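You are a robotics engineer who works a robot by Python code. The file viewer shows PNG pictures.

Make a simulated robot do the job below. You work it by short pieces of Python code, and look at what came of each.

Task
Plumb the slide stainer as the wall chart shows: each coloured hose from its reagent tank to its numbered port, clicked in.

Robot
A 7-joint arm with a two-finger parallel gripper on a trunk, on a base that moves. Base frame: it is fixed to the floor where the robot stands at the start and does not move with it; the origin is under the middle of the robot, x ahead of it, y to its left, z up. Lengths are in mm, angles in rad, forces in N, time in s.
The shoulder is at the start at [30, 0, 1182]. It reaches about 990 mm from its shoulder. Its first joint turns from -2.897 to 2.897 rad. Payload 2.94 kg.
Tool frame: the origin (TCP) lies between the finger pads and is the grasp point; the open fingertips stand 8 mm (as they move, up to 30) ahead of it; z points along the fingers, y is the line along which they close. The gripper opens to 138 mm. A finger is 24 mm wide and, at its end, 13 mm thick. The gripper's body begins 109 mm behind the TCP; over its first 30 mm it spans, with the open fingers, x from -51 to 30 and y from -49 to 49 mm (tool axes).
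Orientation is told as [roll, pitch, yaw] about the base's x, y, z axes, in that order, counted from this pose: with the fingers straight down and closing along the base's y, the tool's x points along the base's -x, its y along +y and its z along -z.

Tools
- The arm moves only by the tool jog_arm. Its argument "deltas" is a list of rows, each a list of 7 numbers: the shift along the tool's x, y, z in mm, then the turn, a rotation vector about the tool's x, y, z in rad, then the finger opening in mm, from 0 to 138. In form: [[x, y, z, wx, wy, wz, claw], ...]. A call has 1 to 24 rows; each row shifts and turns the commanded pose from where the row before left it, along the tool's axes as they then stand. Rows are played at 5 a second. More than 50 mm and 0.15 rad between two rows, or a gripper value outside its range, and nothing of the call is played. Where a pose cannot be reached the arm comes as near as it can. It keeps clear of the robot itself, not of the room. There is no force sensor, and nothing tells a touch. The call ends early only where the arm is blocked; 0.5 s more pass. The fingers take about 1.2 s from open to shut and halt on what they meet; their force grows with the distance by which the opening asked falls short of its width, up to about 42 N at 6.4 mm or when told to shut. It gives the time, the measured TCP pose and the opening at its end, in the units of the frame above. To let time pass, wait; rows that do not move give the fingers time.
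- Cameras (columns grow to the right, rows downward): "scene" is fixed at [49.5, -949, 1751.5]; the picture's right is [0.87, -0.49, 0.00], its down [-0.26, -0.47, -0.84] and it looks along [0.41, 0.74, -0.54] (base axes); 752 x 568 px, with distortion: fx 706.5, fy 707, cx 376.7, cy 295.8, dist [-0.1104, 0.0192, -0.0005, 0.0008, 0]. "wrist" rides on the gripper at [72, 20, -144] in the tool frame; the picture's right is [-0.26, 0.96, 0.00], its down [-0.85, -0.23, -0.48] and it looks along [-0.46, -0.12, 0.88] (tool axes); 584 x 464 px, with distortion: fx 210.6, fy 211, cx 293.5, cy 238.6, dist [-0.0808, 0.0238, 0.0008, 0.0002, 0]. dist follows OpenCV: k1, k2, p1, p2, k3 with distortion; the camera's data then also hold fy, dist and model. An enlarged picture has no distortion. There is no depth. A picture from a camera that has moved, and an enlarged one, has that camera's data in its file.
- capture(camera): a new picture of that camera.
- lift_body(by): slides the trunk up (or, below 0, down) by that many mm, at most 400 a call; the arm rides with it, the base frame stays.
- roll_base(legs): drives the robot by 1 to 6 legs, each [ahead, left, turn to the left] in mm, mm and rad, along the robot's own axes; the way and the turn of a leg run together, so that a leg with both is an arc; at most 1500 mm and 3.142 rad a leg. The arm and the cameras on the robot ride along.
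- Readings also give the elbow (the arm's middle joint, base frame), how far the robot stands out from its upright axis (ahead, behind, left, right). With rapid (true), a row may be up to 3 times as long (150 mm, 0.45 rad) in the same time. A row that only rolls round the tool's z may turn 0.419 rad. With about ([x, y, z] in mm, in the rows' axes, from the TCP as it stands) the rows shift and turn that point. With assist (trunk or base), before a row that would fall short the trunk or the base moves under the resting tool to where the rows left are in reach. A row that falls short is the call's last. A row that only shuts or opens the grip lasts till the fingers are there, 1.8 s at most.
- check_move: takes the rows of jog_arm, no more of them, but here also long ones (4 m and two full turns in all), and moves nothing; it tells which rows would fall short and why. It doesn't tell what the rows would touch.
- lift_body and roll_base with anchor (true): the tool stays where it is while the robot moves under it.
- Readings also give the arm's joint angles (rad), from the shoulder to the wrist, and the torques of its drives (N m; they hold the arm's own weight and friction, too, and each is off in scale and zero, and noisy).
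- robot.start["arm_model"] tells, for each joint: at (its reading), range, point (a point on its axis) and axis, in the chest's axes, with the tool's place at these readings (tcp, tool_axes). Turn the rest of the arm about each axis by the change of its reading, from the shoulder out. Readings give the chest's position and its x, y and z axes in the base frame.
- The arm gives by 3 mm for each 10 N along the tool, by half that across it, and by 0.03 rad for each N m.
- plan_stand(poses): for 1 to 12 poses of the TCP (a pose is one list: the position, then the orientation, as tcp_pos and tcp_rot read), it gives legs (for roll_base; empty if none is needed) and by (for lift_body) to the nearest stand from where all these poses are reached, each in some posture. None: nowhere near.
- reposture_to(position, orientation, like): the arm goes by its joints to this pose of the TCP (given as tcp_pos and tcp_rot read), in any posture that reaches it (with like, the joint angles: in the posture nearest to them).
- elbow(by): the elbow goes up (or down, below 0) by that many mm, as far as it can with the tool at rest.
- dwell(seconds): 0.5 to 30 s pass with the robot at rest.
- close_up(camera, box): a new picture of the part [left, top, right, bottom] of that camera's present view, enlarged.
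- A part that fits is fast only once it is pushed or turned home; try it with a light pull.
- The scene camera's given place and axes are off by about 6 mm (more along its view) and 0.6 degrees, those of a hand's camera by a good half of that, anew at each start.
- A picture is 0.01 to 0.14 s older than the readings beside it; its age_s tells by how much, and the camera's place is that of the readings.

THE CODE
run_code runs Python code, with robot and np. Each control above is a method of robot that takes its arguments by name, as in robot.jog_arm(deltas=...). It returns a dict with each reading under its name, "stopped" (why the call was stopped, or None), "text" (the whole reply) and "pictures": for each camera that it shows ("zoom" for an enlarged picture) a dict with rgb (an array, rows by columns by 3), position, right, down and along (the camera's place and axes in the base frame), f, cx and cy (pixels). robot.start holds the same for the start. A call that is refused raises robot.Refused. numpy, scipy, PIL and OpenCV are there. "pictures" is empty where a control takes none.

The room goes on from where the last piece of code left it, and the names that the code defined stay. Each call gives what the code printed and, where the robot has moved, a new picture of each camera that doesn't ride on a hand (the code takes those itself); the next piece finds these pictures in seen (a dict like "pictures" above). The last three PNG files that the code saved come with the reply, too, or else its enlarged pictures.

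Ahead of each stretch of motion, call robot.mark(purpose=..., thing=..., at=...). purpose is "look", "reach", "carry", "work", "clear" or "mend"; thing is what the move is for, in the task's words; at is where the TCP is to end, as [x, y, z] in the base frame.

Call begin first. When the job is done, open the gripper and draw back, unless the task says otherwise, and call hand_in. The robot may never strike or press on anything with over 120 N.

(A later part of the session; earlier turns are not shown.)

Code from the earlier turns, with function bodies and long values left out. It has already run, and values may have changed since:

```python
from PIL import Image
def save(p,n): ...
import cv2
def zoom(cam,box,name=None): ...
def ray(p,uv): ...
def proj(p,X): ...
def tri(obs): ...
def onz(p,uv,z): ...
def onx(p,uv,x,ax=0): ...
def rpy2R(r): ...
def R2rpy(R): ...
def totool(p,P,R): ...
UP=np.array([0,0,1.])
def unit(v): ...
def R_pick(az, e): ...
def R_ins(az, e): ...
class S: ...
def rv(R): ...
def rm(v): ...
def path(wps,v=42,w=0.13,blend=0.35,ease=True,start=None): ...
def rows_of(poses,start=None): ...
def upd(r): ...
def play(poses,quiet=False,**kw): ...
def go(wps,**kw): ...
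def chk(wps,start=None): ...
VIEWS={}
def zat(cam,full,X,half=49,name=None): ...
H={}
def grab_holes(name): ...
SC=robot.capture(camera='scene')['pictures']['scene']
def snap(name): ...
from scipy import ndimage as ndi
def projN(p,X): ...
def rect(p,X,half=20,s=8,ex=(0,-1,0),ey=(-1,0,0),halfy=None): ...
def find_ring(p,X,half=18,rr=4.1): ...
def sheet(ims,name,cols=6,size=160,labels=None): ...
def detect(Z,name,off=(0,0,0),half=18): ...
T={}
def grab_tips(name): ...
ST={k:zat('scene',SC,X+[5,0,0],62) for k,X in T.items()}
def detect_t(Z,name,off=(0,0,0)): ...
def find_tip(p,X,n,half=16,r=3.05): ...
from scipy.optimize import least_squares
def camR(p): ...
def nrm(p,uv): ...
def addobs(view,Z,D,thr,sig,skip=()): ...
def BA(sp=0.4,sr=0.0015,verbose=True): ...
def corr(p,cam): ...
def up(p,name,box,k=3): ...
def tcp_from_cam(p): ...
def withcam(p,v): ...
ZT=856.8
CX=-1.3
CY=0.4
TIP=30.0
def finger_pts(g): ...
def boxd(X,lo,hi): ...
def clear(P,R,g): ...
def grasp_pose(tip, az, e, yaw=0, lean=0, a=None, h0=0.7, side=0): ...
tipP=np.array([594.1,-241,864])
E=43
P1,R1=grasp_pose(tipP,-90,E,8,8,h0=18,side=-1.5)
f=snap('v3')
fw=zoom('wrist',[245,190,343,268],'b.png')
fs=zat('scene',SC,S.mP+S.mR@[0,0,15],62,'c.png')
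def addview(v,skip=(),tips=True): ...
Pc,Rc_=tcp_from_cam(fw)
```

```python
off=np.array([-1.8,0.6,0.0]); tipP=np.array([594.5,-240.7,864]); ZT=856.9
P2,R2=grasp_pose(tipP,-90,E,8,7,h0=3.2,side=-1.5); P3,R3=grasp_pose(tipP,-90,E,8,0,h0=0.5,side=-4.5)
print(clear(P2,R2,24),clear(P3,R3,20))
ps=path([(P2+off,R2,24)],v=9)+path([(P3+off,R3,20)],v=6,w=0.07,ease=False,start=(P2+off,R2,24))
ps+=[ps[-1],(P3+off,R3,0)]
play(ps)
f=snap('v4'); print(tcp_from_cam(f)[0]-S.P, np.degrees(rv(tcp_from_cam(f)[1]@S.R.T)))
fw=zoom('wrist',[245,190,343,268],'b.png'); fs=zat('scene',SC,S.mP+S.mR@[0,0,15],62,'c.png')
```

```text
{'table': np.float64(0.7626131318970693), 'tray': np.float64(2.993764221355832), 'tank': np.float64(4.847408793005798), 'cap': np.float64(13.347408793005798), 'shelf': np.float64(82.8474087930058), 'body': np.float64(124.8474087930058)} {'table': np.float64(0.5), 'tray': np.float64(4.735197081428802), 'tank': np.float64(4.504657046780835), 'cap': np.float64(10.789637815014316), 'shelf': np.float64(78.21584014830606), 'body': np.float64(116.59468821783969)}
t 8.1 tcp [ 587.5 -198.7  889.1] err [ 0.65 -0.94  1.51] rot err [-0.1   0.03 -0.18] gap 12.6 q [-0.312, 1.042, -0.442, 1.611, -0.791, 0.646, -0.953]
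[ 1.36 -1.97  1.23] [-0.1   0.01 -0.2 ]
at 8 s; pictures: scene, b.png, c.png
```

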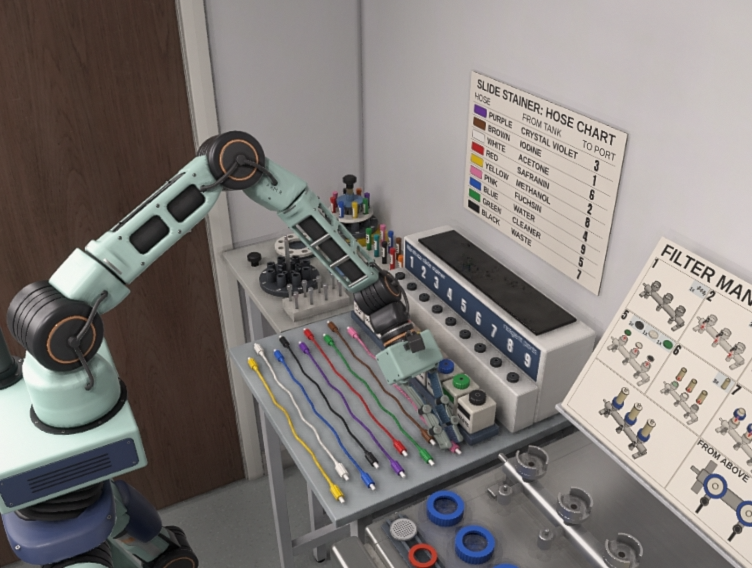

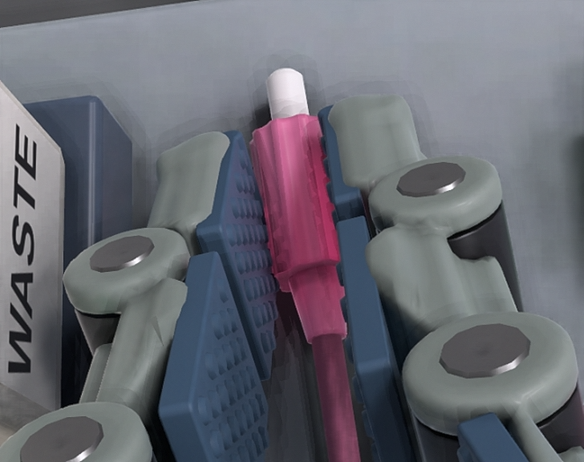

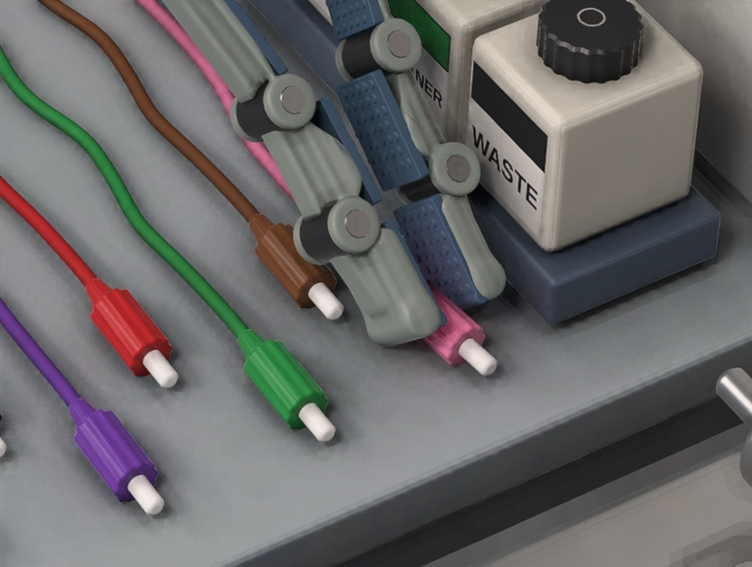

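```python
def tip_now(tip_t,n_t,name='a.png',half=10):
    """triangulate nipple centre (3 mm behind its end) with both cameras; tip_t,n_t = guess in (camera-derived) tool frame"""
    f=robot.capture(camera='wrist')['pictures']['wrist']; Pc,Rc=tcp_from_cam(f)
    X=Pc+Rc@tip_t; n=Rc@n_t
    w=corr(zat('wrist',corr(f,'wrist'),X),'wrist'); s=corr(zat('scene',corr(SC,'scene'),X,62),'scene')
    a=find_tip(w,X,n,half); b=find_tip(s,X,n,half)
    Y,e=tri([(w,a['uv']),(s,b['uv'])])
    S.w_,S.s_,S.a_,S.b_,S.Pc,S.Rc=w,s,a,b,Pc,Rc
    sheet([a['vis'],b['vis']],name,cols=2,size=240)
    print('tip',Y,'tool',Rc.T@(Y-Pc),'miss',e,'scores',round(a['score']),round(b['score']))
    return Y,Rc.T@(Y-Pc)
Pc,Rc_=tcp_from_cam(f); n_t=Rc_.T@np.array([np.cos(np.radians(-82)),np.sin(np.radians(-82)),0]); n_t[1]=0; n_t=unit(n_t); print(n_t)
Y,tip_t=tip_now(Rc_.T@(np.array([593,-237,864])-Pc),n_t)
W_grip=S.w_
```

```text
[0.68 0.   0.73]
tip [ 592.35 -239.06  864.8 ] tool [ 9.32  1.23 45.31] miss [0.0, 0.0] scores 169 160
at 8 s; pictures: a.png
```

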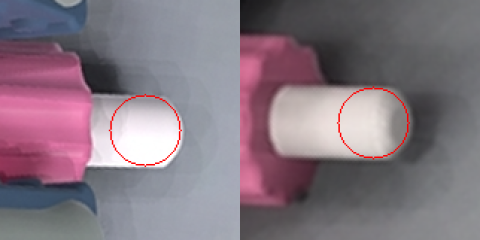

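```python
def ins_R(n_t,az=0):
    e=np.degrees(np.arctan2(n_t[0],n_t[2])); R=R_ins(az,e)
    d=R@n_t; ax=np.cross(d,-UP)
    return rm(ax)@R
def Rmix(A,B,t): return A@rm(rv(A.T@B)*t)
BIAS=np.array([1.5,-1.2,0.3])
def tcp_for(X,R): return np.array(X,float)-R@tip_t-BIAS
Ri=ins_R(n_t); Rg=S.R.copy(); h=H['pink']
Pf=tcp_for(h+[0,0,11],Ri)
robot.mark(purpose='carry',thing='pink hose',at=[float(v) for v in tcp_for(h+[0,0,-8],Ri)])
Rm=Rmix(Rg,Ri,0.75)
ps=path([(S.P+[-6,3,60],Rg),(tcp_for([610,-120,995],Rm),Rm),(Pf+[-3,-3,25],Ri),(Pf,Ri)],v=30,w=0.11)
print(len(ps),[round(float(min(clear(p,r,13).values())),0) for p,r,g in ps])
play(ps)
f=snap('v5'); save(f,'b.png')
Y,tt=tip_now(tip_t,n_t); print(h)
save(S.w_,'b.png'); save(S.s_,'c.png')
```

```text
23 [11.0, 15.0, 18.0, 19.0, 20.0, 22.0, 25.0, 26.0, 29.0, 33.0, 38.0, 44.0, 49.0, 53.0, 56.0, 60.0, 62.0, 62.0, 57.0, 52.0, 48.0, 36.0, 21.0]
t 13.2 tcp [625.6 -52.9 996.8] err [ 1.13 -0.1   1.36] rot err [ 0.13  0.16 -0.11] gap 12.6 q [0.497, 0.553, 0.435, 2.093, 0.386, -0.216, -0.616]
tip [649.65 -55.39 954.8 ] tool [10.26  0.45 46.43] miss [1.5, 1.5] scores 123 1
[649.98 -52.77 945.21]
at 13 s; pictures: scene, a.png, b.png, c.png
```

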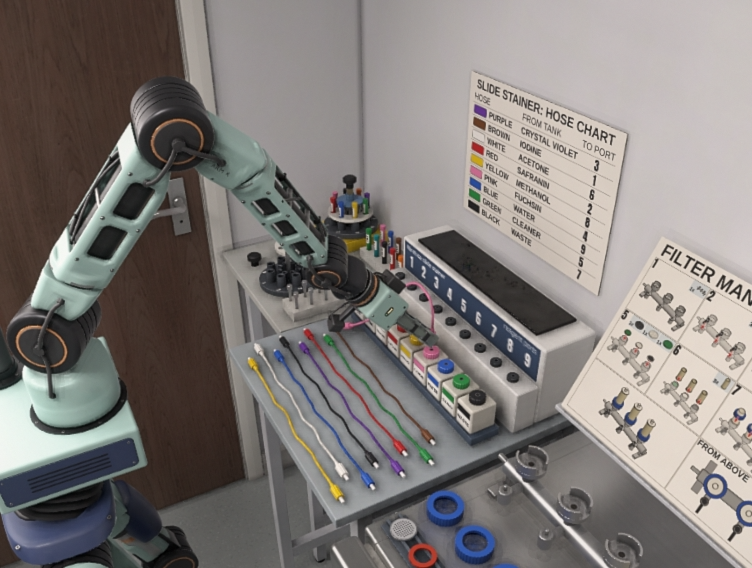

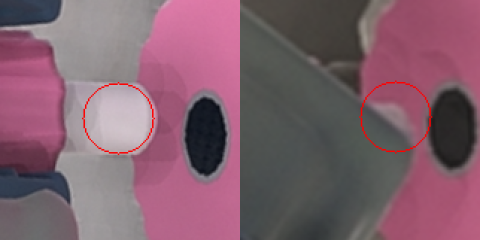

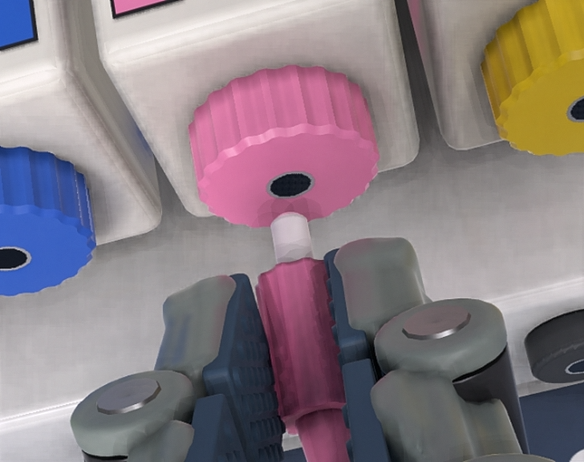

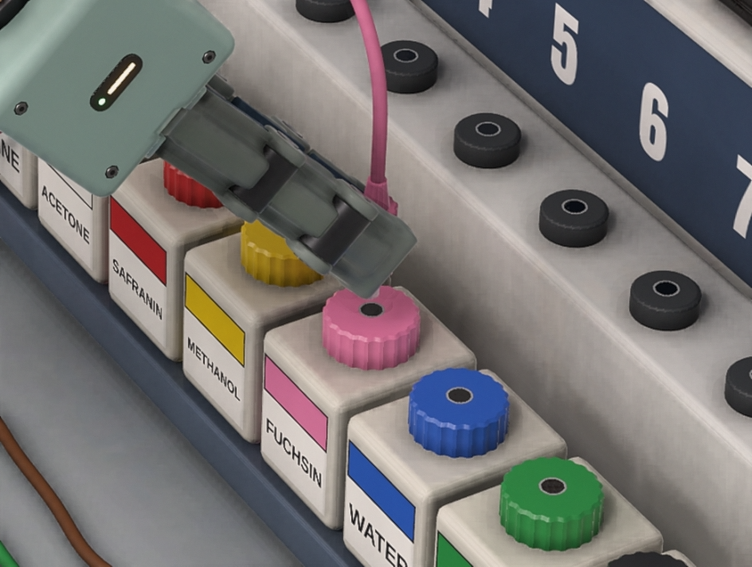

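```python
_fr=find_ring
def find_ring(p,X,half=12,rr=3.8): return _fr(p,X,half,rr)
grab_holes('v5'); addview('v5',tips=False); BA()
for k in H: H[k]=S.pts[k].copy()
for k in T: T[k]=S.pts[k].copy()
def inhand(p,Pc,Rc,tip_t,n_t):
    q=totool(p,Pc,Rc); d=unit(tip_t-q['position']); ex=unit(n_t-d*(n_t@d)); ey=np.cross(d,ex)
    im,G=rect(q,tip_t-ex*18,30,10,ex,ey,14); a=find_tip(q,tip_t,n_t,8); return im,a['Y']
P4,R4=tcp_from_cam(VIEWS['v4']['full']); P5,R5=tcp_from_cam(VIEWS['v5']['full'])
fw5=corr(zoom('wrist',[245,190,343,268]),'wrist')
i4,y4=inhand(corr(fw,'wrist'),P4,R4,tip_t,n_t); i5,y5=inhand(fw5,P5,R5,tip_t,n_t); print(y4,y5)
Image.fromarray(np.vstack([i4,i5])).save('b.png')
zoom('scene',[315,255,455,360],'c.png')
```

```text
rms 0.308153330188396 wrist [-0.72 -0.43 -3.15  1.91  0.36 -4.5 ] [0.53 0.5  1.01 1.14 0.91 1.3 ] 
scene [-6.39 -2.11  3.64 -3.31 -5.93  3.39] 
holes [649.19  -2.56 947.49  -0.11 -49.93  -0.   723.36  -5.85 963.48  -0.42 -49.92  -0.  ] 
sd [0.81 0.6  0.86 0.07 0.06 0.   0.86 0.63 0.83 0.07 0.06 0.   0.98] ztip 866.3191148466228
{'v0': array([-0.01, -0.21,  0.31, -0.04, -0.35,  1.57]), 'v1': array([ 0.35,  0.1 , -1.19,  0.05,  0.2 , -0.19]), 'v2': array([ 0.19, -0.2 , -0.09,  0.05, -0.2 , -1.03]), 'v3': array([-0.07, -0.09,  0.28, -0.4 ,  0.02, -0.57]), 'v5': array([-0.45,  0.38,  0.19, -1.14, -0.03, -0.57])}
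[ 9.77  1.63 45.49] [ 9.78  1.5  45.49]
at 13 s; pictures: a.png, b.png, c.png
```

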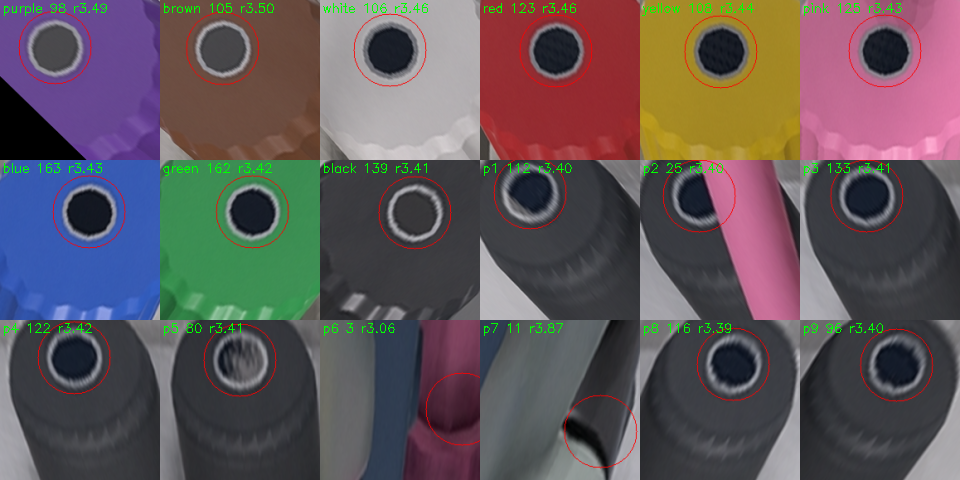

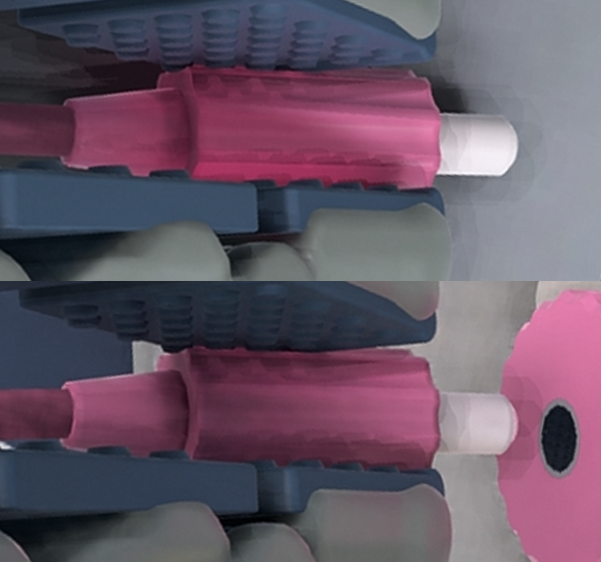

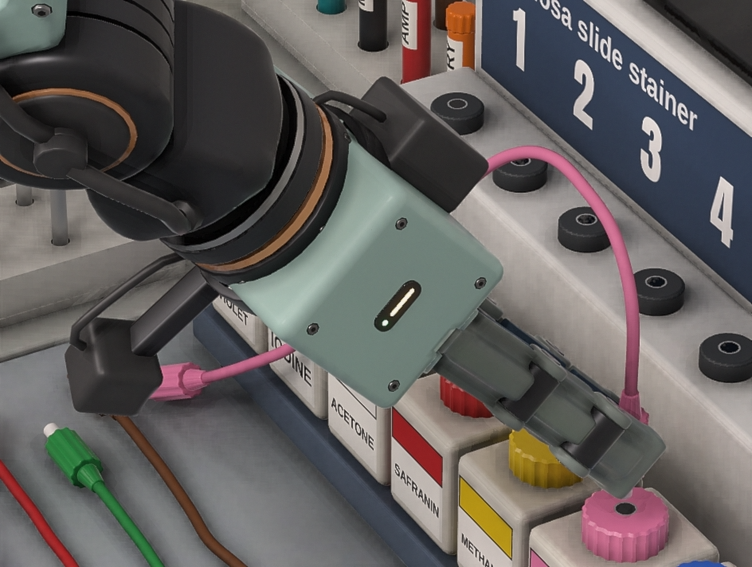

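```python
def retip(wz,sz,Pc,Rc,tip_t,n_t):
    X=Pc+Rc@tip_t; n=Rc@n_t; w=corr(wz,'wrist'); s=corr(sz,'scene')
    a=find_tip(w,X,n,10); b=find_tip(s,X,n,10); Y,e=tri([(w,a['uv']),(s,b['uv'])]); print(Y,Rc.T@(Y-Pc),e); return Rc.T@(Y-Pc)
tip_t=retip(fw,fs,P4,R4,tip_t,n_t)
for a,b in(((432,179),(354,224)),((121,252),(456,168)),((483,349),(292,100))):
    X,e=tri([(corr(fw,'wrist'),a),(corr(fs,'scene'),b)]); print(R4.T@(X-P4),e)
o,Rc5=S.cams['v5']; w5=totool(corr(VIEWS['v5']['full'],'wrist'),P5,R5)
tipW=o+Rc5@(camR(w5).T@(tip_t-w5['position'])); print('tip',tipW,'nominal',P5+R5@tip_t,'hole',H['pink'],'axis',R5@n_t)
print(np.linalg.norm(tip_t-w5['position']))
```

```text
[ 591.74 -238.63  866.78] [10.43  1.77 43.59] [0.0, 0.0]
[12.48 21.19 -9.56] [0.3, 0.3]
[ 12.82 -18.06  -9.54] [0.2, 0.2]
[ 12.69  21.73 -49.31] [0.1, 0.1]
tip [647.16 -53.76 956.98] nominal [647.61 -54.07 956.78] hole [649.07 -52.49 947.49] axis [-0.  0. -1.]
201.30415244821867
at 13 s; pictures: none, as the robot has not moved
```

```python
def cam_from_holes(f,keys=None,name=None):
    """refine wrist camera pose from visible holes; returns corrected picture-pose (o,Rc)"""
    fc=corr(f,'wrist'); obs=[]; ims=[]; labs=[]
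    for k in (keys or H):
        X=H[k]
        if (X-fc['position'])@fc['along']<60: continue
        u,v=proj(fc,X)
        if not(25<u<560 and 20<v<330): continue
        z=zat('wrist',fc,X); d=find_ring(corr(z,'wrist'),X,8); ims.append(d['vis']); labs.append('%s %.0f'%(k,d['score']))
        if d['score']>45 and abs(d['r']-3.45)<0.2: obs.append((X,nrm(z,d['uv']),k))
    if name and ims: sheet(ims,name,labels=labs,size=120,cols=8)
    o0,R0_=fc['position'],camR(fc); piv=o0+R0_[:,2]*157
    def pose(e): dR=rm(e[3:]*1e-3); return piv+dR@(o0-piv)+e[:3],dR@R0_
    def res(e):
        o,Rc=pose(e); r=list(e[:3]/0.7)+list(e[3:]/2.0)
        for X,xy,k in obs: q=Rc.T@(X-o); r+=list((q[:2]-xy*q[2])/0.1)
        return r
    so=least_squares(res,np.zeros(6),loss='soft_l1',f_scale=2)
    print('holes used',[o[2] for o in obs],'corr',so.x,'rms',round(float(np.sqrt(np.mean(so.fun[6:]**2)))*0.1,2) if obs else None)
    return pose(so.x)
def tip_world(keys=None,name=None):
    f=robot.capture(camera='wrist')['pictures']['wrist']; Pc,Rc=tcp_from_cam(f); o,Rk=cam_from_holes(f,keys,name)
    w=totool(corr(f,'wrist'),Pc,Rc); M=Rk@camR(w).T
    S.f,S.Pc,S.Rc=f,Pc,Rc
    return o+M@(tip_t-w['position']),M@n_t
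h=H['pink']
robot.mark(purpose='work',thing='pink hose',at=[float(v) for v in S.P+[1.9,1.3,-18]])
go([(S.P+[1.9,1.3,-5.5],)],v=4)
X,n=tip_world(); print('tip-hole',X-h,n)
fw6=zoom('wrist',[245,170,343,248],'b.png'); zat('scene',corr(SC,'scene'),h,62,'c.png'); print(S.last['joint torques'])
```

```text
t 13.9 tcp [627.2 -52.4 990.4] err [ 0.83 -0.9   0.46] rot err [0.   0.34 0.  ] gap 12.6 q [0.492, 0.571, 0.431, 2.084, 0.382, -0.227, -0.616]
holes used ['brown', 'white', 'red', 'yellow', 'blue', 'green', 'black', 'p1', 'p3', 'p4', 'p5', 'p8', 'p9'] corr [-0.57 -0.21 -0.34 -2.08  0.84 -1.62] rms 0.04
tip-hole [ 0.66 -0.8   3.43] [-0.  0. -1.]
[-1.3, -16.47, 2.31, -5.31, -0.01, -0.6, -0.01]
at 14 s; pictures: scene, b.png, c.png
```

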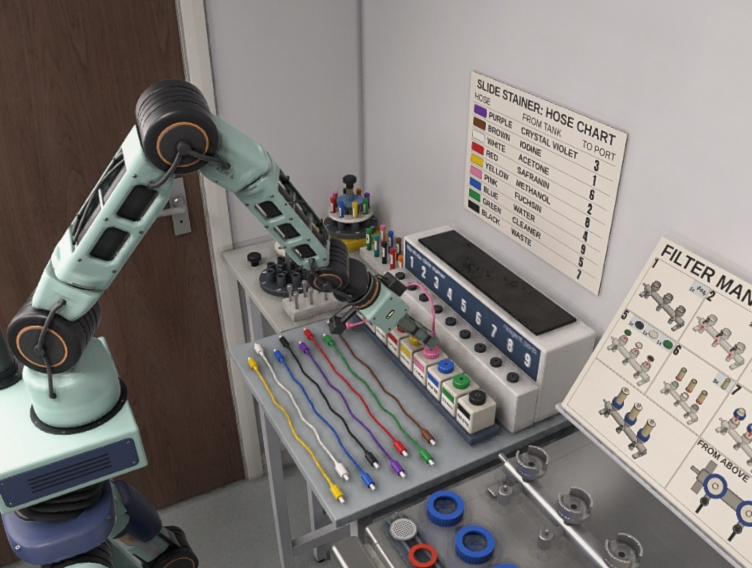

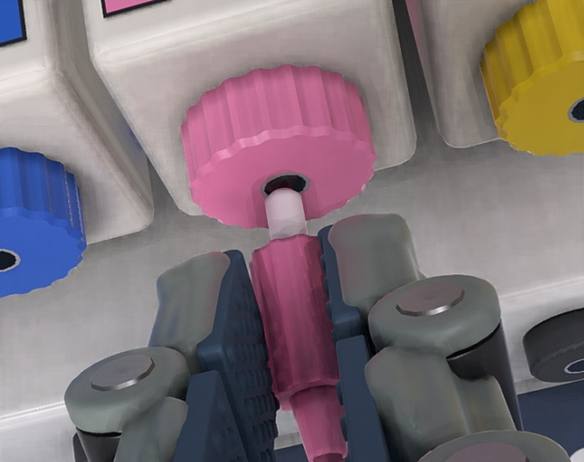

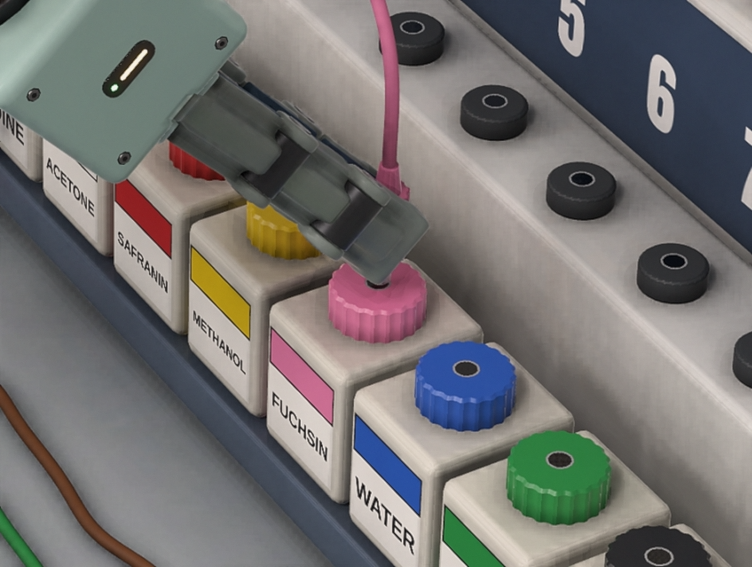

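```python
AM=robot.start['arm_model']
def fk(q,chest=None):
    Rr=np.eye(3); t=np.zeros(3); ax=[];pt=[]
    for i in range(7):
        a=Rr@np.array(AM['axis'][i]); p=Rr@np.array(AM['point'][i])+t; ax.append(a); pt.append(p)
        D=rm(unit(a)*(q[i]-AM['at'][i])); Rr=D@Rr; t=D@(t-p)+p
    return Rr@np.array(AM['tcp'])+t,Rr@np.array(AM['tool_axes']).T,ax,pt
def force(r,tau0):
    P,R,ax,pt=fk(r['joint angles']); X=P+R@tip_t
    J=np.array([np.cross(a,(X-p)/1000) for a,p in zip(ax,pt)])
    return np.linalg.lstsq(J,np.array(r['joint torques'])-tau0,rcond=None)[0]
tau0=np.array(S.last['joint torques']); Pa=S.P.copy()
r=go([(Pa+[-0.4,0.5,-4],),(Pa+[-0.4,0.5,-14],)],v=3.5)
print('F',force(r,tau0),r['joint torques'])
X,n=tip_world(); print('tip-hole',X-h,n)
fw6=zoom('wrist',[245,170,343,248],'b.png'); zat('scene',corr(SC,'scene'),h,62,'c.png')
```

```text
t 15.4 tcp [626.3 -51.8 982.2] err [ 0.33 -0.8   6.26] rot err [ 0.  -0.7  0. ] gap 12.6 q [0.513, 0.602, 0.457, 2.096, 0.351, -0.279, -0.606]
F [  1.89  -0.86 -11.87] [-0.26, -10.06, 0.86, -1.52, 0.14, 0.26, 0.08]
holes used ['brown', 'white', 'red', 'yellow', 'blue', 'green', 'black', 'p1', 'p3', 'p4', 'p5', 'p8', 'p9'] corr [-0.29 -1.46  0.34 -0.04  1.26 -2.05] rms 0.04
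tip-hole [ 0.09  0.05 -4.44] [ 0.01 -0.   -1.  ]
at 15 s; pictures: scene, b.png, c.png
```

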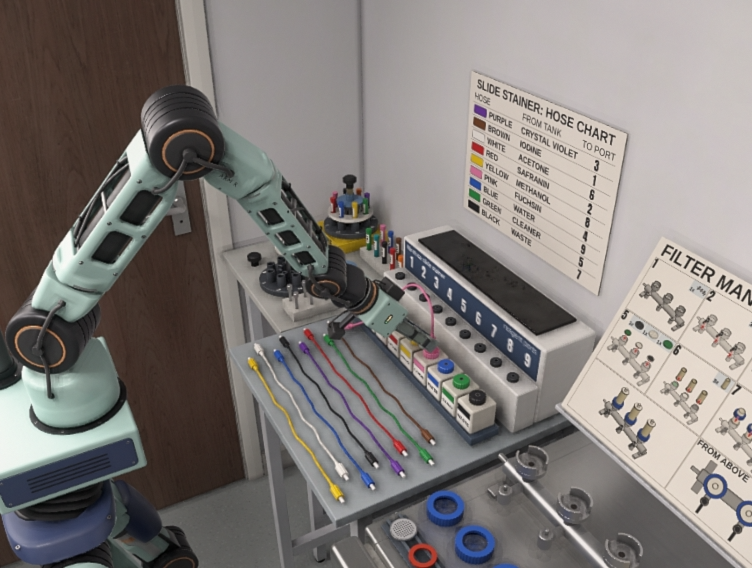

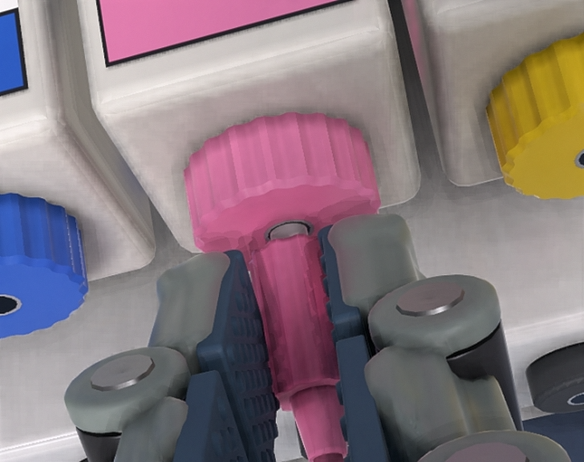

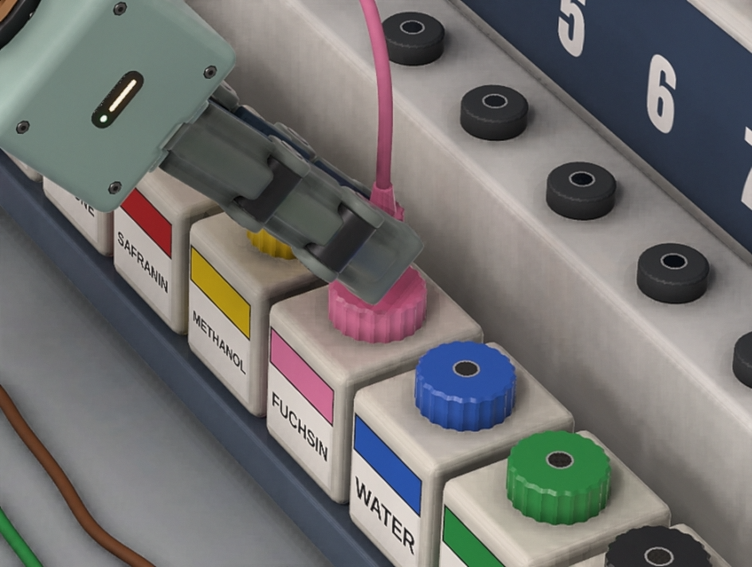

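```python
r=go([(S.P+[0,0,-6],)],v=3)
print('F',force(r,tau0),r['joint torques'])
X,n=tip_world(); print('tip-hole',X-h,n)
fw6=zoom('wrist',[245,170,343,248],'b.png'); zat('scene',corr(SC,'scene'),h,62,'c.png')
```

```text
t 16.1 tcp [626.8 -52.  978. ] err [ 0.83 -1.    8.06] rot err [-0.08 -0.87 -0.08] gap 12.6 q [0.515, 0.614, 0.459, 2.096, 0.344, -0.295, -0.604]
F [  3.85  -0.63 -14.32] [-1.06, -9.2, 0.3, -1.62, 0.29, 0.48, 0.01]
holes used ['brown', 'white', 'red', 'yellow', 'blue', 'green', 'black', 'p3', 'p4', 'p5', 'p8'] corr [ 0.15 -0.4   0.1  -2.17 -0.13  0.98] rms 0.03
tip-hole [ 0.18  0.15 -8.77] [ 0.01 -0.   -1.  ]
at 16 s; pictures: scene, b.png, c.png
```

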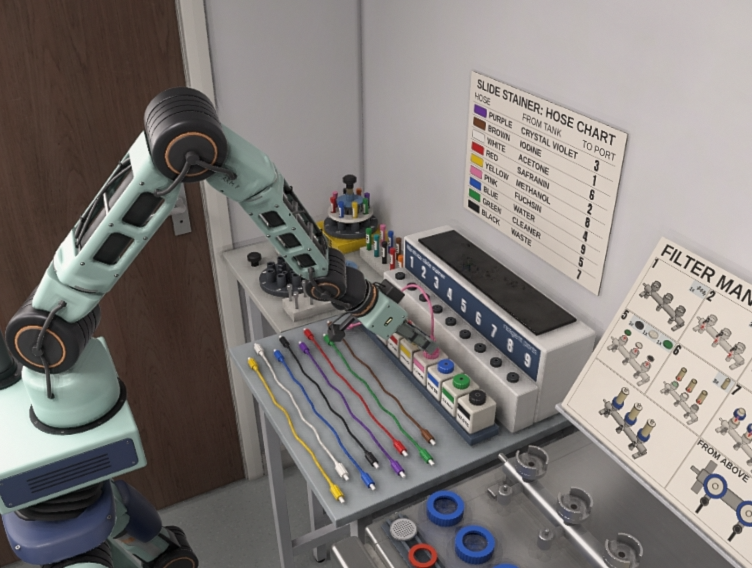

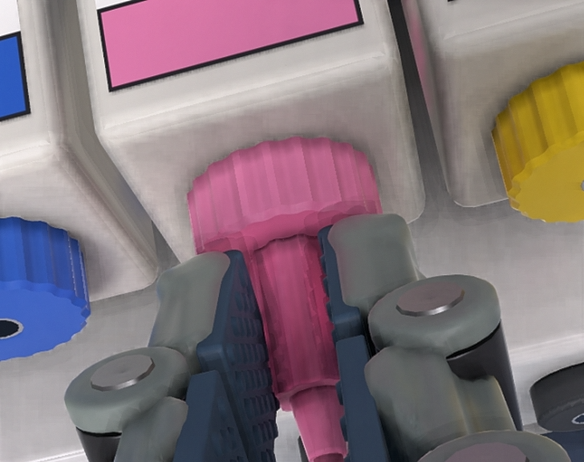

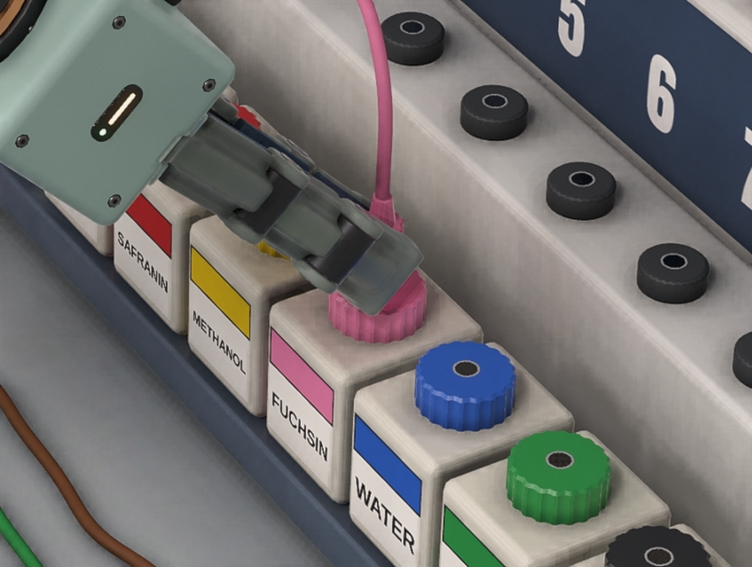

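```python
r=go([(S.P+[0,0,-3],)],v=3)
print('F',force(r,tau0),r['joint torques'])
X,n=tip_world(); print('tip-hole',X-h,n)
if X[2]-h[2]>-9.3:
    r=go([(S.P+[0,0,14],)],v=7)
    print('F',force(r,tau0),r['joint torques'])
    X,n=tip_world(); print('tip-hole',X-h,n)
fw6=zoom('wrist',[245,170,343,248],'b.png')
```

```text
t 16.5 tcp [626.7 -51.9 977.9] err [ 0.73 -0.9  10.96] rot err [-0.16 -1.1   0.07] gap 12.6 q [0.517, 0.62, 0.463, 2.098, 0.339, -0.304, -0.602]
F [  3.36  -0.51 -18.29] [-0.23, -6.61, 0.53, 0.26, 0.37, 1.01, 0.15]
holes used ['brown', 'white', 'red', 'yellow', 'blue', 'green', 'black', 'p1', 'p3', 'p4', 'p5', 'p8'] corr [ 1.12 -0.56  0.46 -1.8  -1.62 -1.06] rms 0.04
tip-hole [ 0.29  0.16 -8.81] [ 0.02 -0.   -1.  ]
t 17.6 tcp [628.1 -51.8 977.8] err [ 2.13 -0.8  -3.14] rot err [ 0.08  0.22 -0.09] gap 12.6 q [0.496, 0.6, 0.438, 2.089, 0.363, -0.26, -0.607]
F [-2.98 -0.01  6.86] [-1.0, -19.71, 3.06, -6.51, -0.17, -1.02, -0.03]
holes used ['brown', 'white', 'red', 'yellow', 'blue', 'green', 'black', 'p3', 'p4', 'p5', 'p8', 'p9'] corr [ 0.74 -0.34  0.59 -2.63 -0.43 -0.7 ] rms 0.03
tip-hole [ 0.24  0.27 -8.77] [-0.  0. -1.]
at 18 s; pictures: scene, b.png
```

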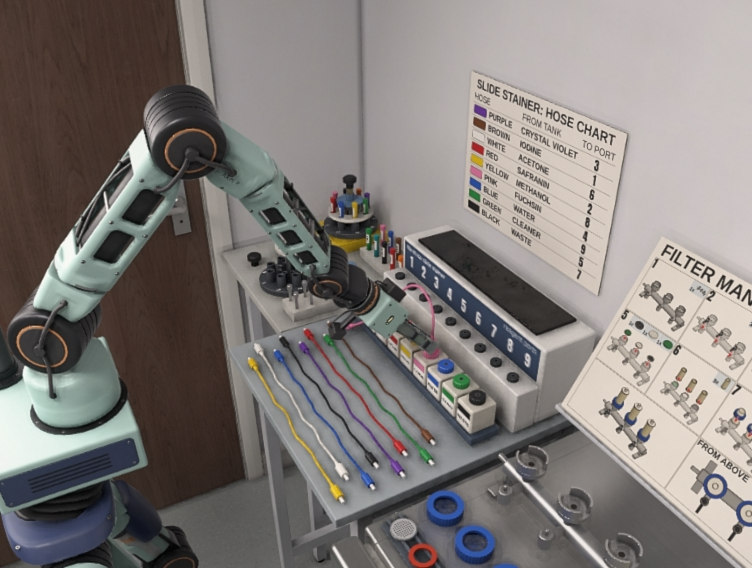

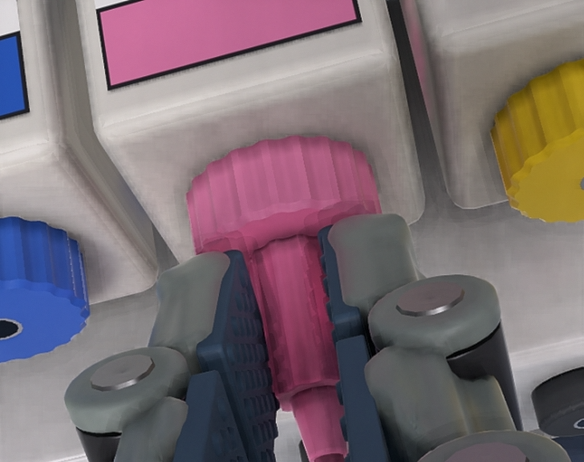

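```python
robot.mark(purpose='clear',thing='pink hose',at=[float(v) for v in S.P+[-60,10,75]])
P_=S.P.copy(); R_=S.R.copy()
ps=[(P_+[0,0,-1],R_,28)]+path([(P_-R_[:,2]*40,R_,28),(P_+[-60,10,75],R_,28)],v=28,start=(P_+[0,0,-1],R_,28))
play(ps)
zoom('scene',[310,250,460,365],'a.png'); zoom('scene',[310,285,434,378],'b.png'); save(snap('v7'),'c.png')
```

```text
t 19.9 tcp [ 567.3  -41.6 1056.1] err [ 1.33 -0.6   0.16] rot err [-0.17 -0.12  0.07] gap 28.5 q [0.597, 0.293, 0.529, 2.272, 0.36, -0.143, -0.522]
at 20 s; pictures: scene, a.png, b.png, c.png
```

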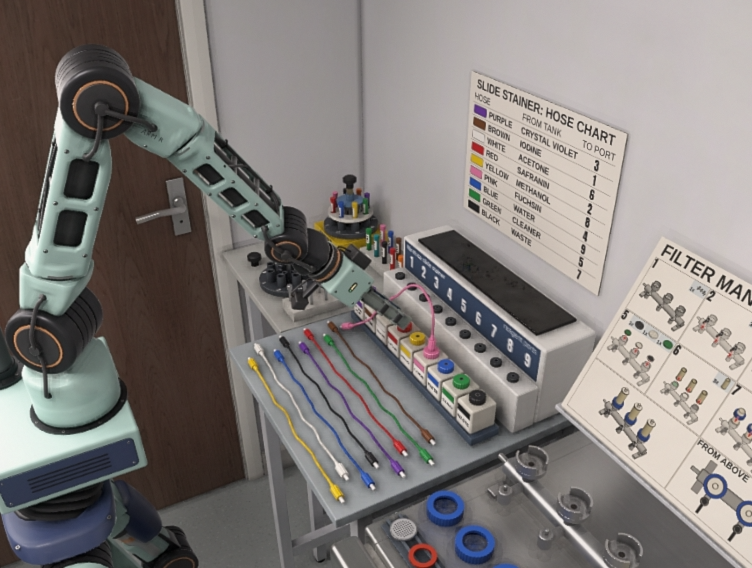

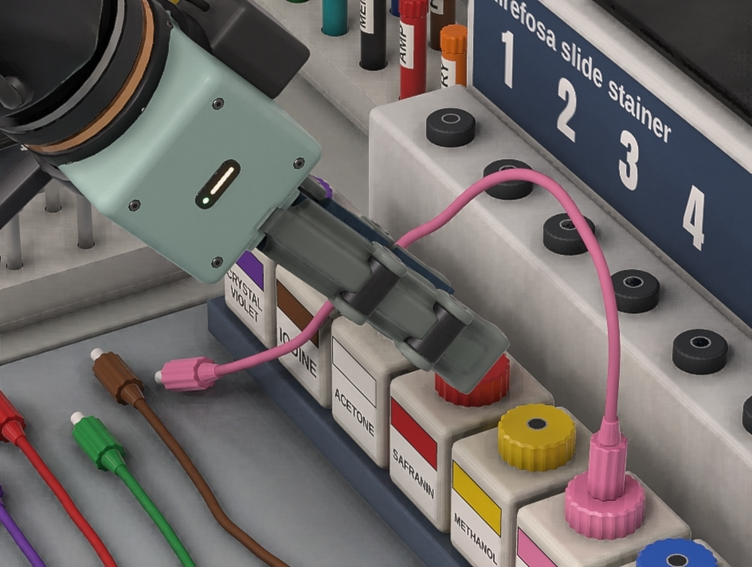

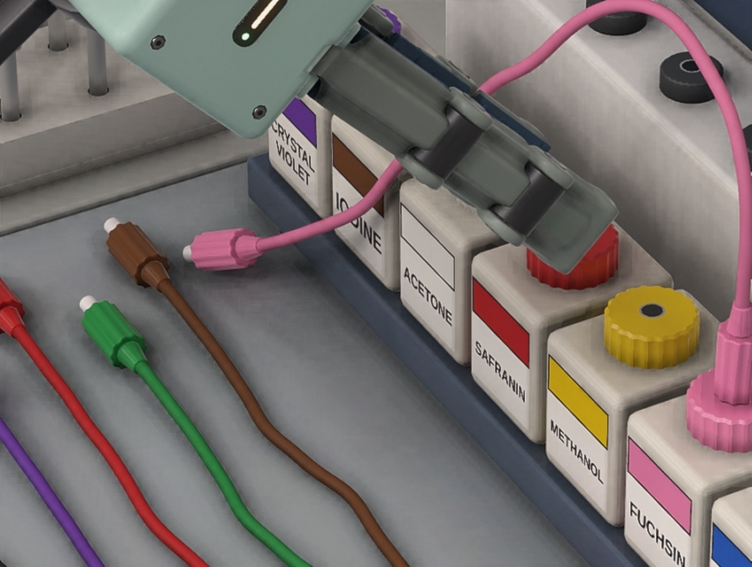

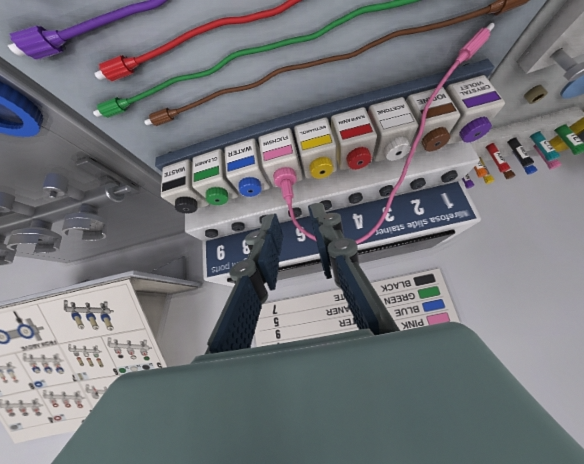

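```python
from matplotlib.path import Path as MPath
```

```text
Traceback (most recent call last):
  File "code32", line 1, in <module>
    from matplotlib.path import Path as MPath
ModuleNotFoundError: No module named 'matplotlib'
at 20 s; pictures: none, as the robot has not moved
```

```python
def sideview(p,tip,n,back=55,fr=6,hw=12,s=12):
    d=unit(np.array(tip)-n*25-p['position']); ey=unit(np.cross(d,n))
    im,G=rect(p,np.array(tip)-n*(back-fr)/2,(back+fr)/2,s,n,ey,hw); im=im.copy()
    for t in range(0,back,2): x=int((back-t)*s); cv2.line(im,(x,0),(x,14 if t%10==0 else 6),(255,255,0),1)
    for t in range(-hw,hw+1): y=int((hw+t)*s); cv2.line(im,(0,y),(14 if t%5==0 else 6,y),(255,255,0),1)
    return im
n=np.array([0,-1.,0])
Image.fromarray(np.vstack([sideview(withcam(VIEWS['v1']['t']['blue-'],'v1'),T['blue-']+3*n,n),sideview(withcam(VIEWS['v1']['t']['red-'],'v1'),T['red-']+3*n,n),sideview(corr(ST['red-'],'scene'),T['red-']+3*n,n)])).save('a.png')
fz=zoom('wrist',[425,0,523,78],'b.png'); sz=zoom('scene',[290,280,414,373],'c.png')
```

```text
at 20 s; pictures: a.png, b.png, c.png
```

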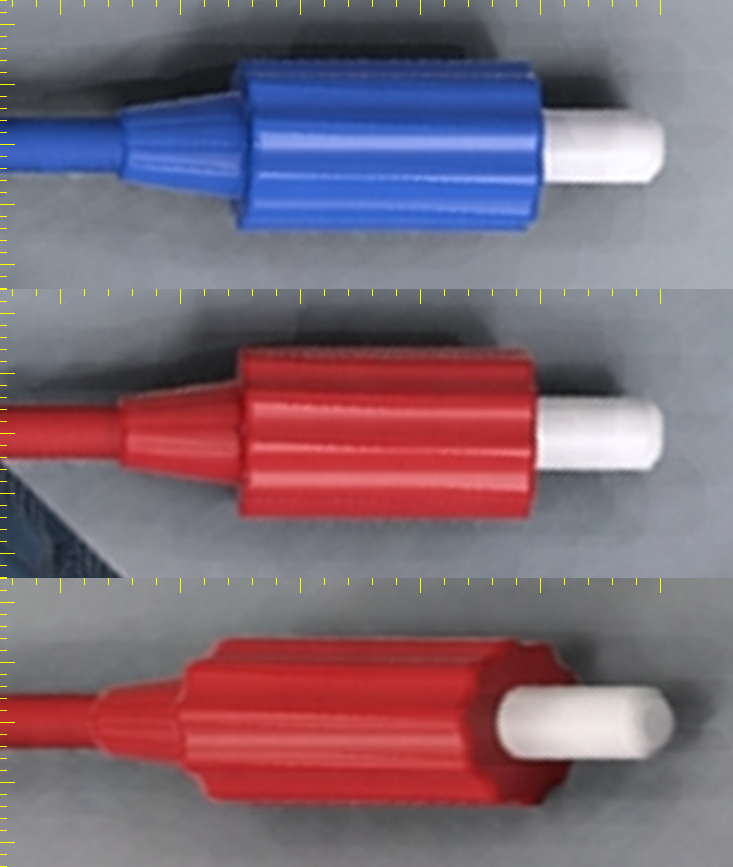

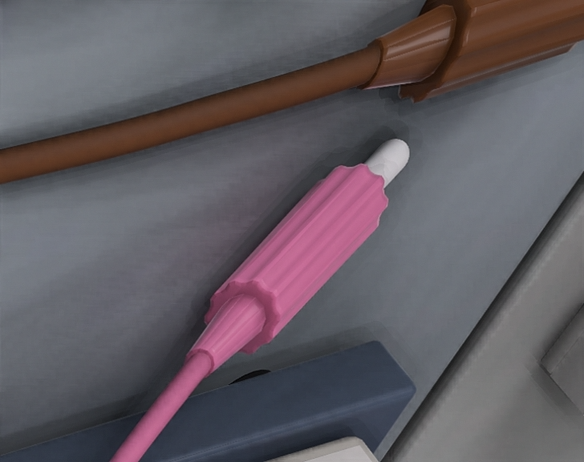

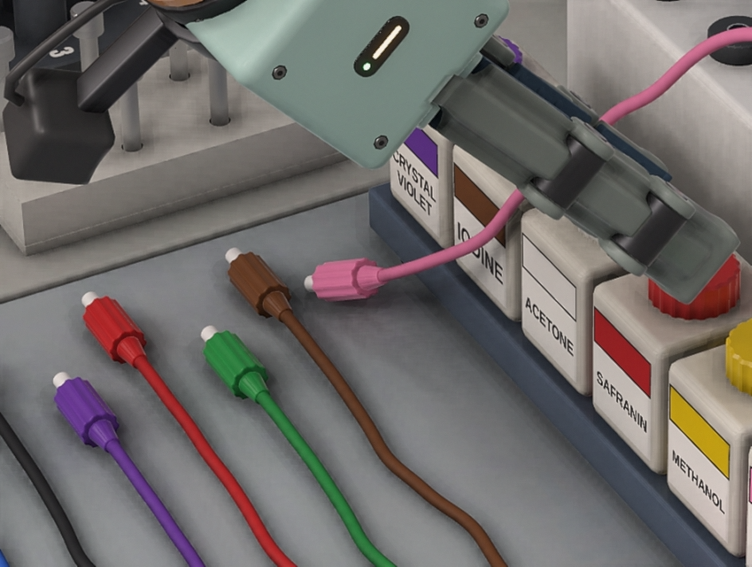

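```python
PARTS=[[(0,1.9),(1.6,3.05),(11,3.05)],[(11,6.85),(35,6.85)],[(35,4.2),(45,2.9)]]
def basis(n):
    a=unit(np.cross(n,[0.13,0.21,1.]) if abs(n[2])<0.9 else np.cross(n,[1.,0,0])); return a,np.cross(n,a)
def outline(p,tip,n,step=4):
    a,b=basis(n); t=np.arange(36)*np.pi/18; hulls=[]; out=[]
    for part in PARTS:
        L=np.vstack([np.c_[np.full(36,-s),r*np.cos(t),r*np.sin(t)] for s,r in part])
        uv=projN(p,tip+L@np.array([n,a,b])).astype(np.float32); idx=cv2.convexHull(uv,returnPoints=False)[:,0]; hulls.append((L[idx],uv[idx]))
    for i,(L,uv) in enumerate(hulls):
        c=uv.mean(0); acc=0
        for j in range(len(uv)):
            k=(j+1)%len(uv); d=uv[k]-uv[j]; l=np.linalg.norm(d)
            if l<1e-6: continue
            nn=np.array([d[1],-d[0]])/l
            if nn@(uv[j]-c)<0: nn=-nn
            while acc<l:
                q=uv[j]+d*acc/l; Lq=L[j]+(L[k]-L[j])*acc/l; acc+=step
                if any(cv2.pointPolygonTest(hulls[m][1],(float(q[0]),float(q[1])),True)>-1.5 for m in range(3) if m!=i): continue
                if i==2 and Lq[0]<-44.9: continue
                out.append((Lq,q,nn,i))
            acc-=l
    return out,(a,b)
def fit_plug(ps,tip,n,ranges=(2.0,1.2,0.8,0.5,0.4),name=None,prior=None,mask=None):
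    tip=np.array(tip,float); n=unit(n)
    labs=[ndi.gaussian_filter(cv2.cvtColor(p['rgb'],cv2.COLOR_RGB2LAB).astype(np.float32)*[1,1.5,1.5],(1,1,0)) for p in ps]
    for rg in ranges:
        M=[]
        for ip,(p,lab) in enumerate(zip(ps,labs)):
            sc=p['f']/((tip-p['position'])@p['along']); o,(a,b)=outline(p,tip,n,max(2,sc*0.8))
            ts=np.arange(-rg*sc-1,rg*sc+1.01,0.5)
            for Lq,q,nn,i in o:
                if not(3<q[0]<lab.shape[1]-3 and 3<q[1]<lab.shape[0]-3): continue
                if mask and not mask(ip,Lq,q): continue
                xy=q+ts[:,None]*nn; pr=np.stack([ndi.map_coordinates(lab[...,c],[xy[:,1],xy[:,0]],order=1,mode='nearest') for c in range(3)],1)
                g=np.linalg.norm(np.gradient(pr,axis=0),axis=1)*2; gw=g*np.exp(-(ts/(rg*sc*1.5))**2); k=gw.argmax()
                if g[k]<2.5 or k in(0,len(ts)-1): continue
                M.append((ip,Lq,xy[k],nn,sc,min(1,g[k]/8)*(1.5 if i==0 else 1)))
        a,b=basis(n)
        def pose(x): Rr=rm((x[3]*a+x[4]*b)/25); c=tip-22*n+x[:3]; n2=Rr@n; return c+22*n2,np.array([n2,Rr@a,Rr@b])
        G=[[np.array([m[j] for m in M if m[0]==ip]) for j in(1,2,3,4,5)] for ip in range(len(ps))]
        def res(x):
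            t2,B=pose(x); r=[]
            for p,(L,q,nn,sc,w) in zip(ps,G):
                if len(L): r.append(((projN(p,t2+L@B)-q)*nn).sum(1)/sc*w/0.15)
            r.append(x/3)
            if prior: r.append(np.array(prior(t2,B[0])))
            return np.concatenate(r)
        so=least_squares(res,np.zeros(5),loss='cauchy',f_scale=1.0+rg); tip,B=pose(so.x); n=B[0]
    vis=[]
    for ip,p in enumerate(ps):
        o,_=outline(p,tip,n,3); uv=np.array([q[1] for q in o]); c=(uv.min(0)+uv.max(0))/2; hs=(uv.max(0)-uv.min(0)).max()*0.7; k=200/hs
        im=cv2.warpAffine(p['rgb'],np.float32([[k,0,200-k*c[0]],[0,k,200-k*c[1]]]),(400,400),flags=cv2.INTER_CUBIC)
        for q in uv: cv2.circle(im,(int(round(200+k*(q[0]-c[0]))),int(round(200+k*(q[1]-c[1])))),1,(0,255,0),-1)
        vis.append(im)
    if name: Image.fromarray(np.hstack(vis)).save(name)
    print('plug tip',tip,'n',n,'az %.1f el %.1f'%(np.degrees(np.arctan2(n[1],n[0])),np.degrees(np.arcsin(n[2]))),'pts',[len(g[0]) for g in G],'med',round(float(np.median(abs(so.fun[:len(M)])))*0.15,2))
    return tip,n
A=corr(fz,'wrist'); B=corr(sz,'scene')
t0,e0=tri([(A,(402,145)),(B,(306,283))]); t1,e1=tri([(A,(200,361)),(B,(383,274))]); print(t0,e0,t1,e1,np.linalg.norm(t0-t1))
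tipB,nB=fit_plug([A,B],t0,t0-t1,name='a.png')
```

```text
[585.26 211.52 861.92] [0.8, 0.8] [597.18 173.06 884.85] [0.4, 0.4] 46.333808534103504
plug tip [589.2  214.87 858.73] n [-0.28  0.84 -0.47] az 108.6 el -28.1 pts [152, 73] med 0.19
at 20 s; pictures: a.png
```

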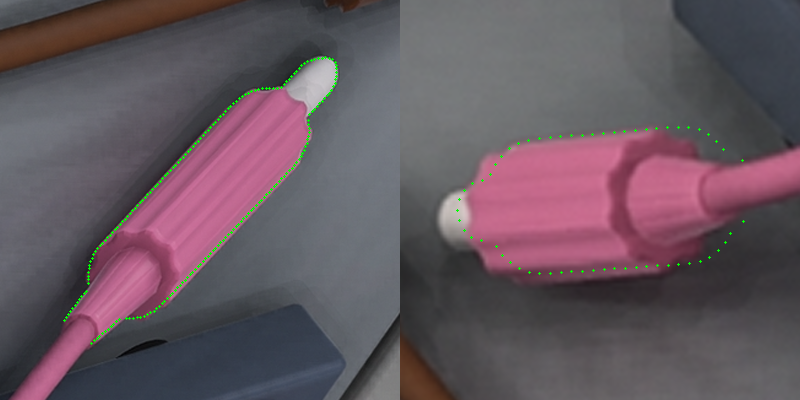

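```python
def fit_plug(ps,tip,n,ranges=(2.0,1.2,0.8,0.5,0.4),name=None,prior=None,mask=None,ssig=0.02):
    tip=np.array(tip,float); n=unit(n); NV=len(ps); ex=np.zeros((NV,2))
    labs=[ndi.gaussian_filter(cv2.cvtColor(p['rgb'],cv2.COLOR_RGB2LAB).astype(np.float32)*[1,1.5,1.5],(1,1,0)) for p in ps]
    for rg in ranges:
        M=[]
        for ip,(p,lab) in enumerate(zip(ps,labs)):
            sc=p['f']/((tip-p['position'])@p['along']); o,(a,b)=outline(p,tip,n,max(1.5,sc*0.7))
            ts=np.arange(-rg*sc-1,rg*sc+1.01,0.25)
            for Lq,q,nn,i in o:
                if not(3<q[0]<lab.shape[1]-3 and 3<q[1]<lab.shape[0]-3): continue
                if mask and not mask(ip,Lq,q): continue
                xy=q+ts[:,None]*nn; pr=np.stack([ndi.map_coordinates(lab[...,c],[xy[:,1],xy[:,0]],order=1,mode='nearest') for c in range(3)],1)
                g=ndi.gaussian_filter1d(np.linalg.norm(np.gradient(pr,axis=0),axis=1)*4,2); gw=g*np.exp(-(ts/(rg*sc*1.5))**2); k=gw.argmax()
                if g[k]<2.5 or k in(0,len(ts)-1): continue
                M.append((ip,Lq,xy[k],nn,sc,min(1,g[k]/8)*(1.5 if i==0 else 1)))
        a,b=basis(n)
        def pose(x): Rr=rm((x[3]*a+x[4]*b)/25); c=tip-22*n+x[:3]; n2=Rr@n; return c+22*n2,np.array([n2,Rr@a,Rr@b])
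        G=[[np.array([m[j] for m in M if m[0]==ip]) for j in(1,2,3,4,5)] for ip in range(NV)]
        def res(x):
            t2,B=pose(x); r=[]; e=x[5:].reshape(NV,2)
            for p,(L,q,nn,sc,w),(s_,d_) in zip(ps,G,e):
                if len(L):
                    d=(((projN(p,t2+((L+[22,0,0])*(1+s_*0.01)-[22,0,0])@B)-q)*nn).sum(1)/sc+d_)/0.2
                    c=1.0+rg; r.append(w*np.sign(d)*c*np.sqrt(np.log1p((d/c)**2))*0.5)
            r.append(x[:5]/3); r.append((e/[ssig*100,0.15]).ravel())
            if prior: r.append(np.array(prior(t2,B[0])))
            return np.concatenate(r)
        so=least_squares(res,np.r_[np.zeros(5),ex.ravel()]); tip,B=pose(so.x); n=B[0]; ex=so.x[5:].reshape(NV,2)
    vis=[]
    for ip,p in enumerate(ps):
        o,_=outline(p,tip,n,3); uv=np.array([q[1] for q in o]); c=(uv.min(0)+uv.max(0))/2; hs=(uv.max(0)-uv.min(0)).max()*0.7; k=180/hs
        im=cv2.warpAffine(p['rgb'],np.float32([[k,0,180-k*c[0]],[0,k,180-k*c[1]]]),(360,360),flags=cv2.INTER_CUBIC)
        for q in uv: cv2.circle(im,(int(round(180+k*(q[0]-c[0]))),int(round(180+k*(q[1]-c[1])))),1,(0,255,0),-1)
        vis.append(im)
    S.vis=np.hstack(vis)
    if name: Image.fromarray(S.vis).save(name)
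    print('plug tip',tip,'n',n,'az %.1f el %.1f'%(np.degrees(np.arctan2(n[1],n[0])),np.degrees(np.arcsin(np.clip(n[2],-1,1)))),'pts',[len(g[0]) for g in G],'med',round(float(np.median(abs(so.fun[:len(M)])))*0.4,2),'scale/dil',ex.ravel())
    return tip,n
def posed(p,pose):
    q=dict(p); q['position']=pose[0]; q['right'],q['down'],q['along']=pose[1].T; return q
pose7=cam_from_holes(VIEWS['v7']['full'])
A=posed(fz,pose7)
tipB,nB=fit_plug([A,B],t0,t0-t1,name='a.png')
n=np.array([0,-1.,0])
_=fit_plug([withcam(VIEWS['v1']['t']['red-'],'v1'),withcam(VIEWS['v3']['t']['red-'],'v3'),corr(ST['red-'],'scene')],T['red-']+3*n,n,name='b.png'); print(T['red-'])
```

```text
holes used ['purple', 'brown', 'white', 'red', 'yellow', 'blue', 'green', 'black', 'p1', 'p2', 'p3', 'p4', 'p8', 'p9'] corr [-1.4  -0.68 -0.19 -2.12  0.21 -0.51] rms 0.03
plug tip [585.06 209.43 862.43] n [-0.24  0.83 -0.5 ] az 106.3 el -29.7 pts [169, 90] med 0.08 scale/dil [0.55 0.05 0.04 0.03]
plug tip [ 508.36 -199.92  866.33] n [-0.01 -1.    0.01] az -90.4 el 0.4 pts [147, 132, 116] med 0.05 scale/dil [ 0.31 -0.01  0.18  0.02 -0.21 -0.  ]
[ 508.42 -197.12  866.32]
at 20 s; pictures: a.png, b.png
```

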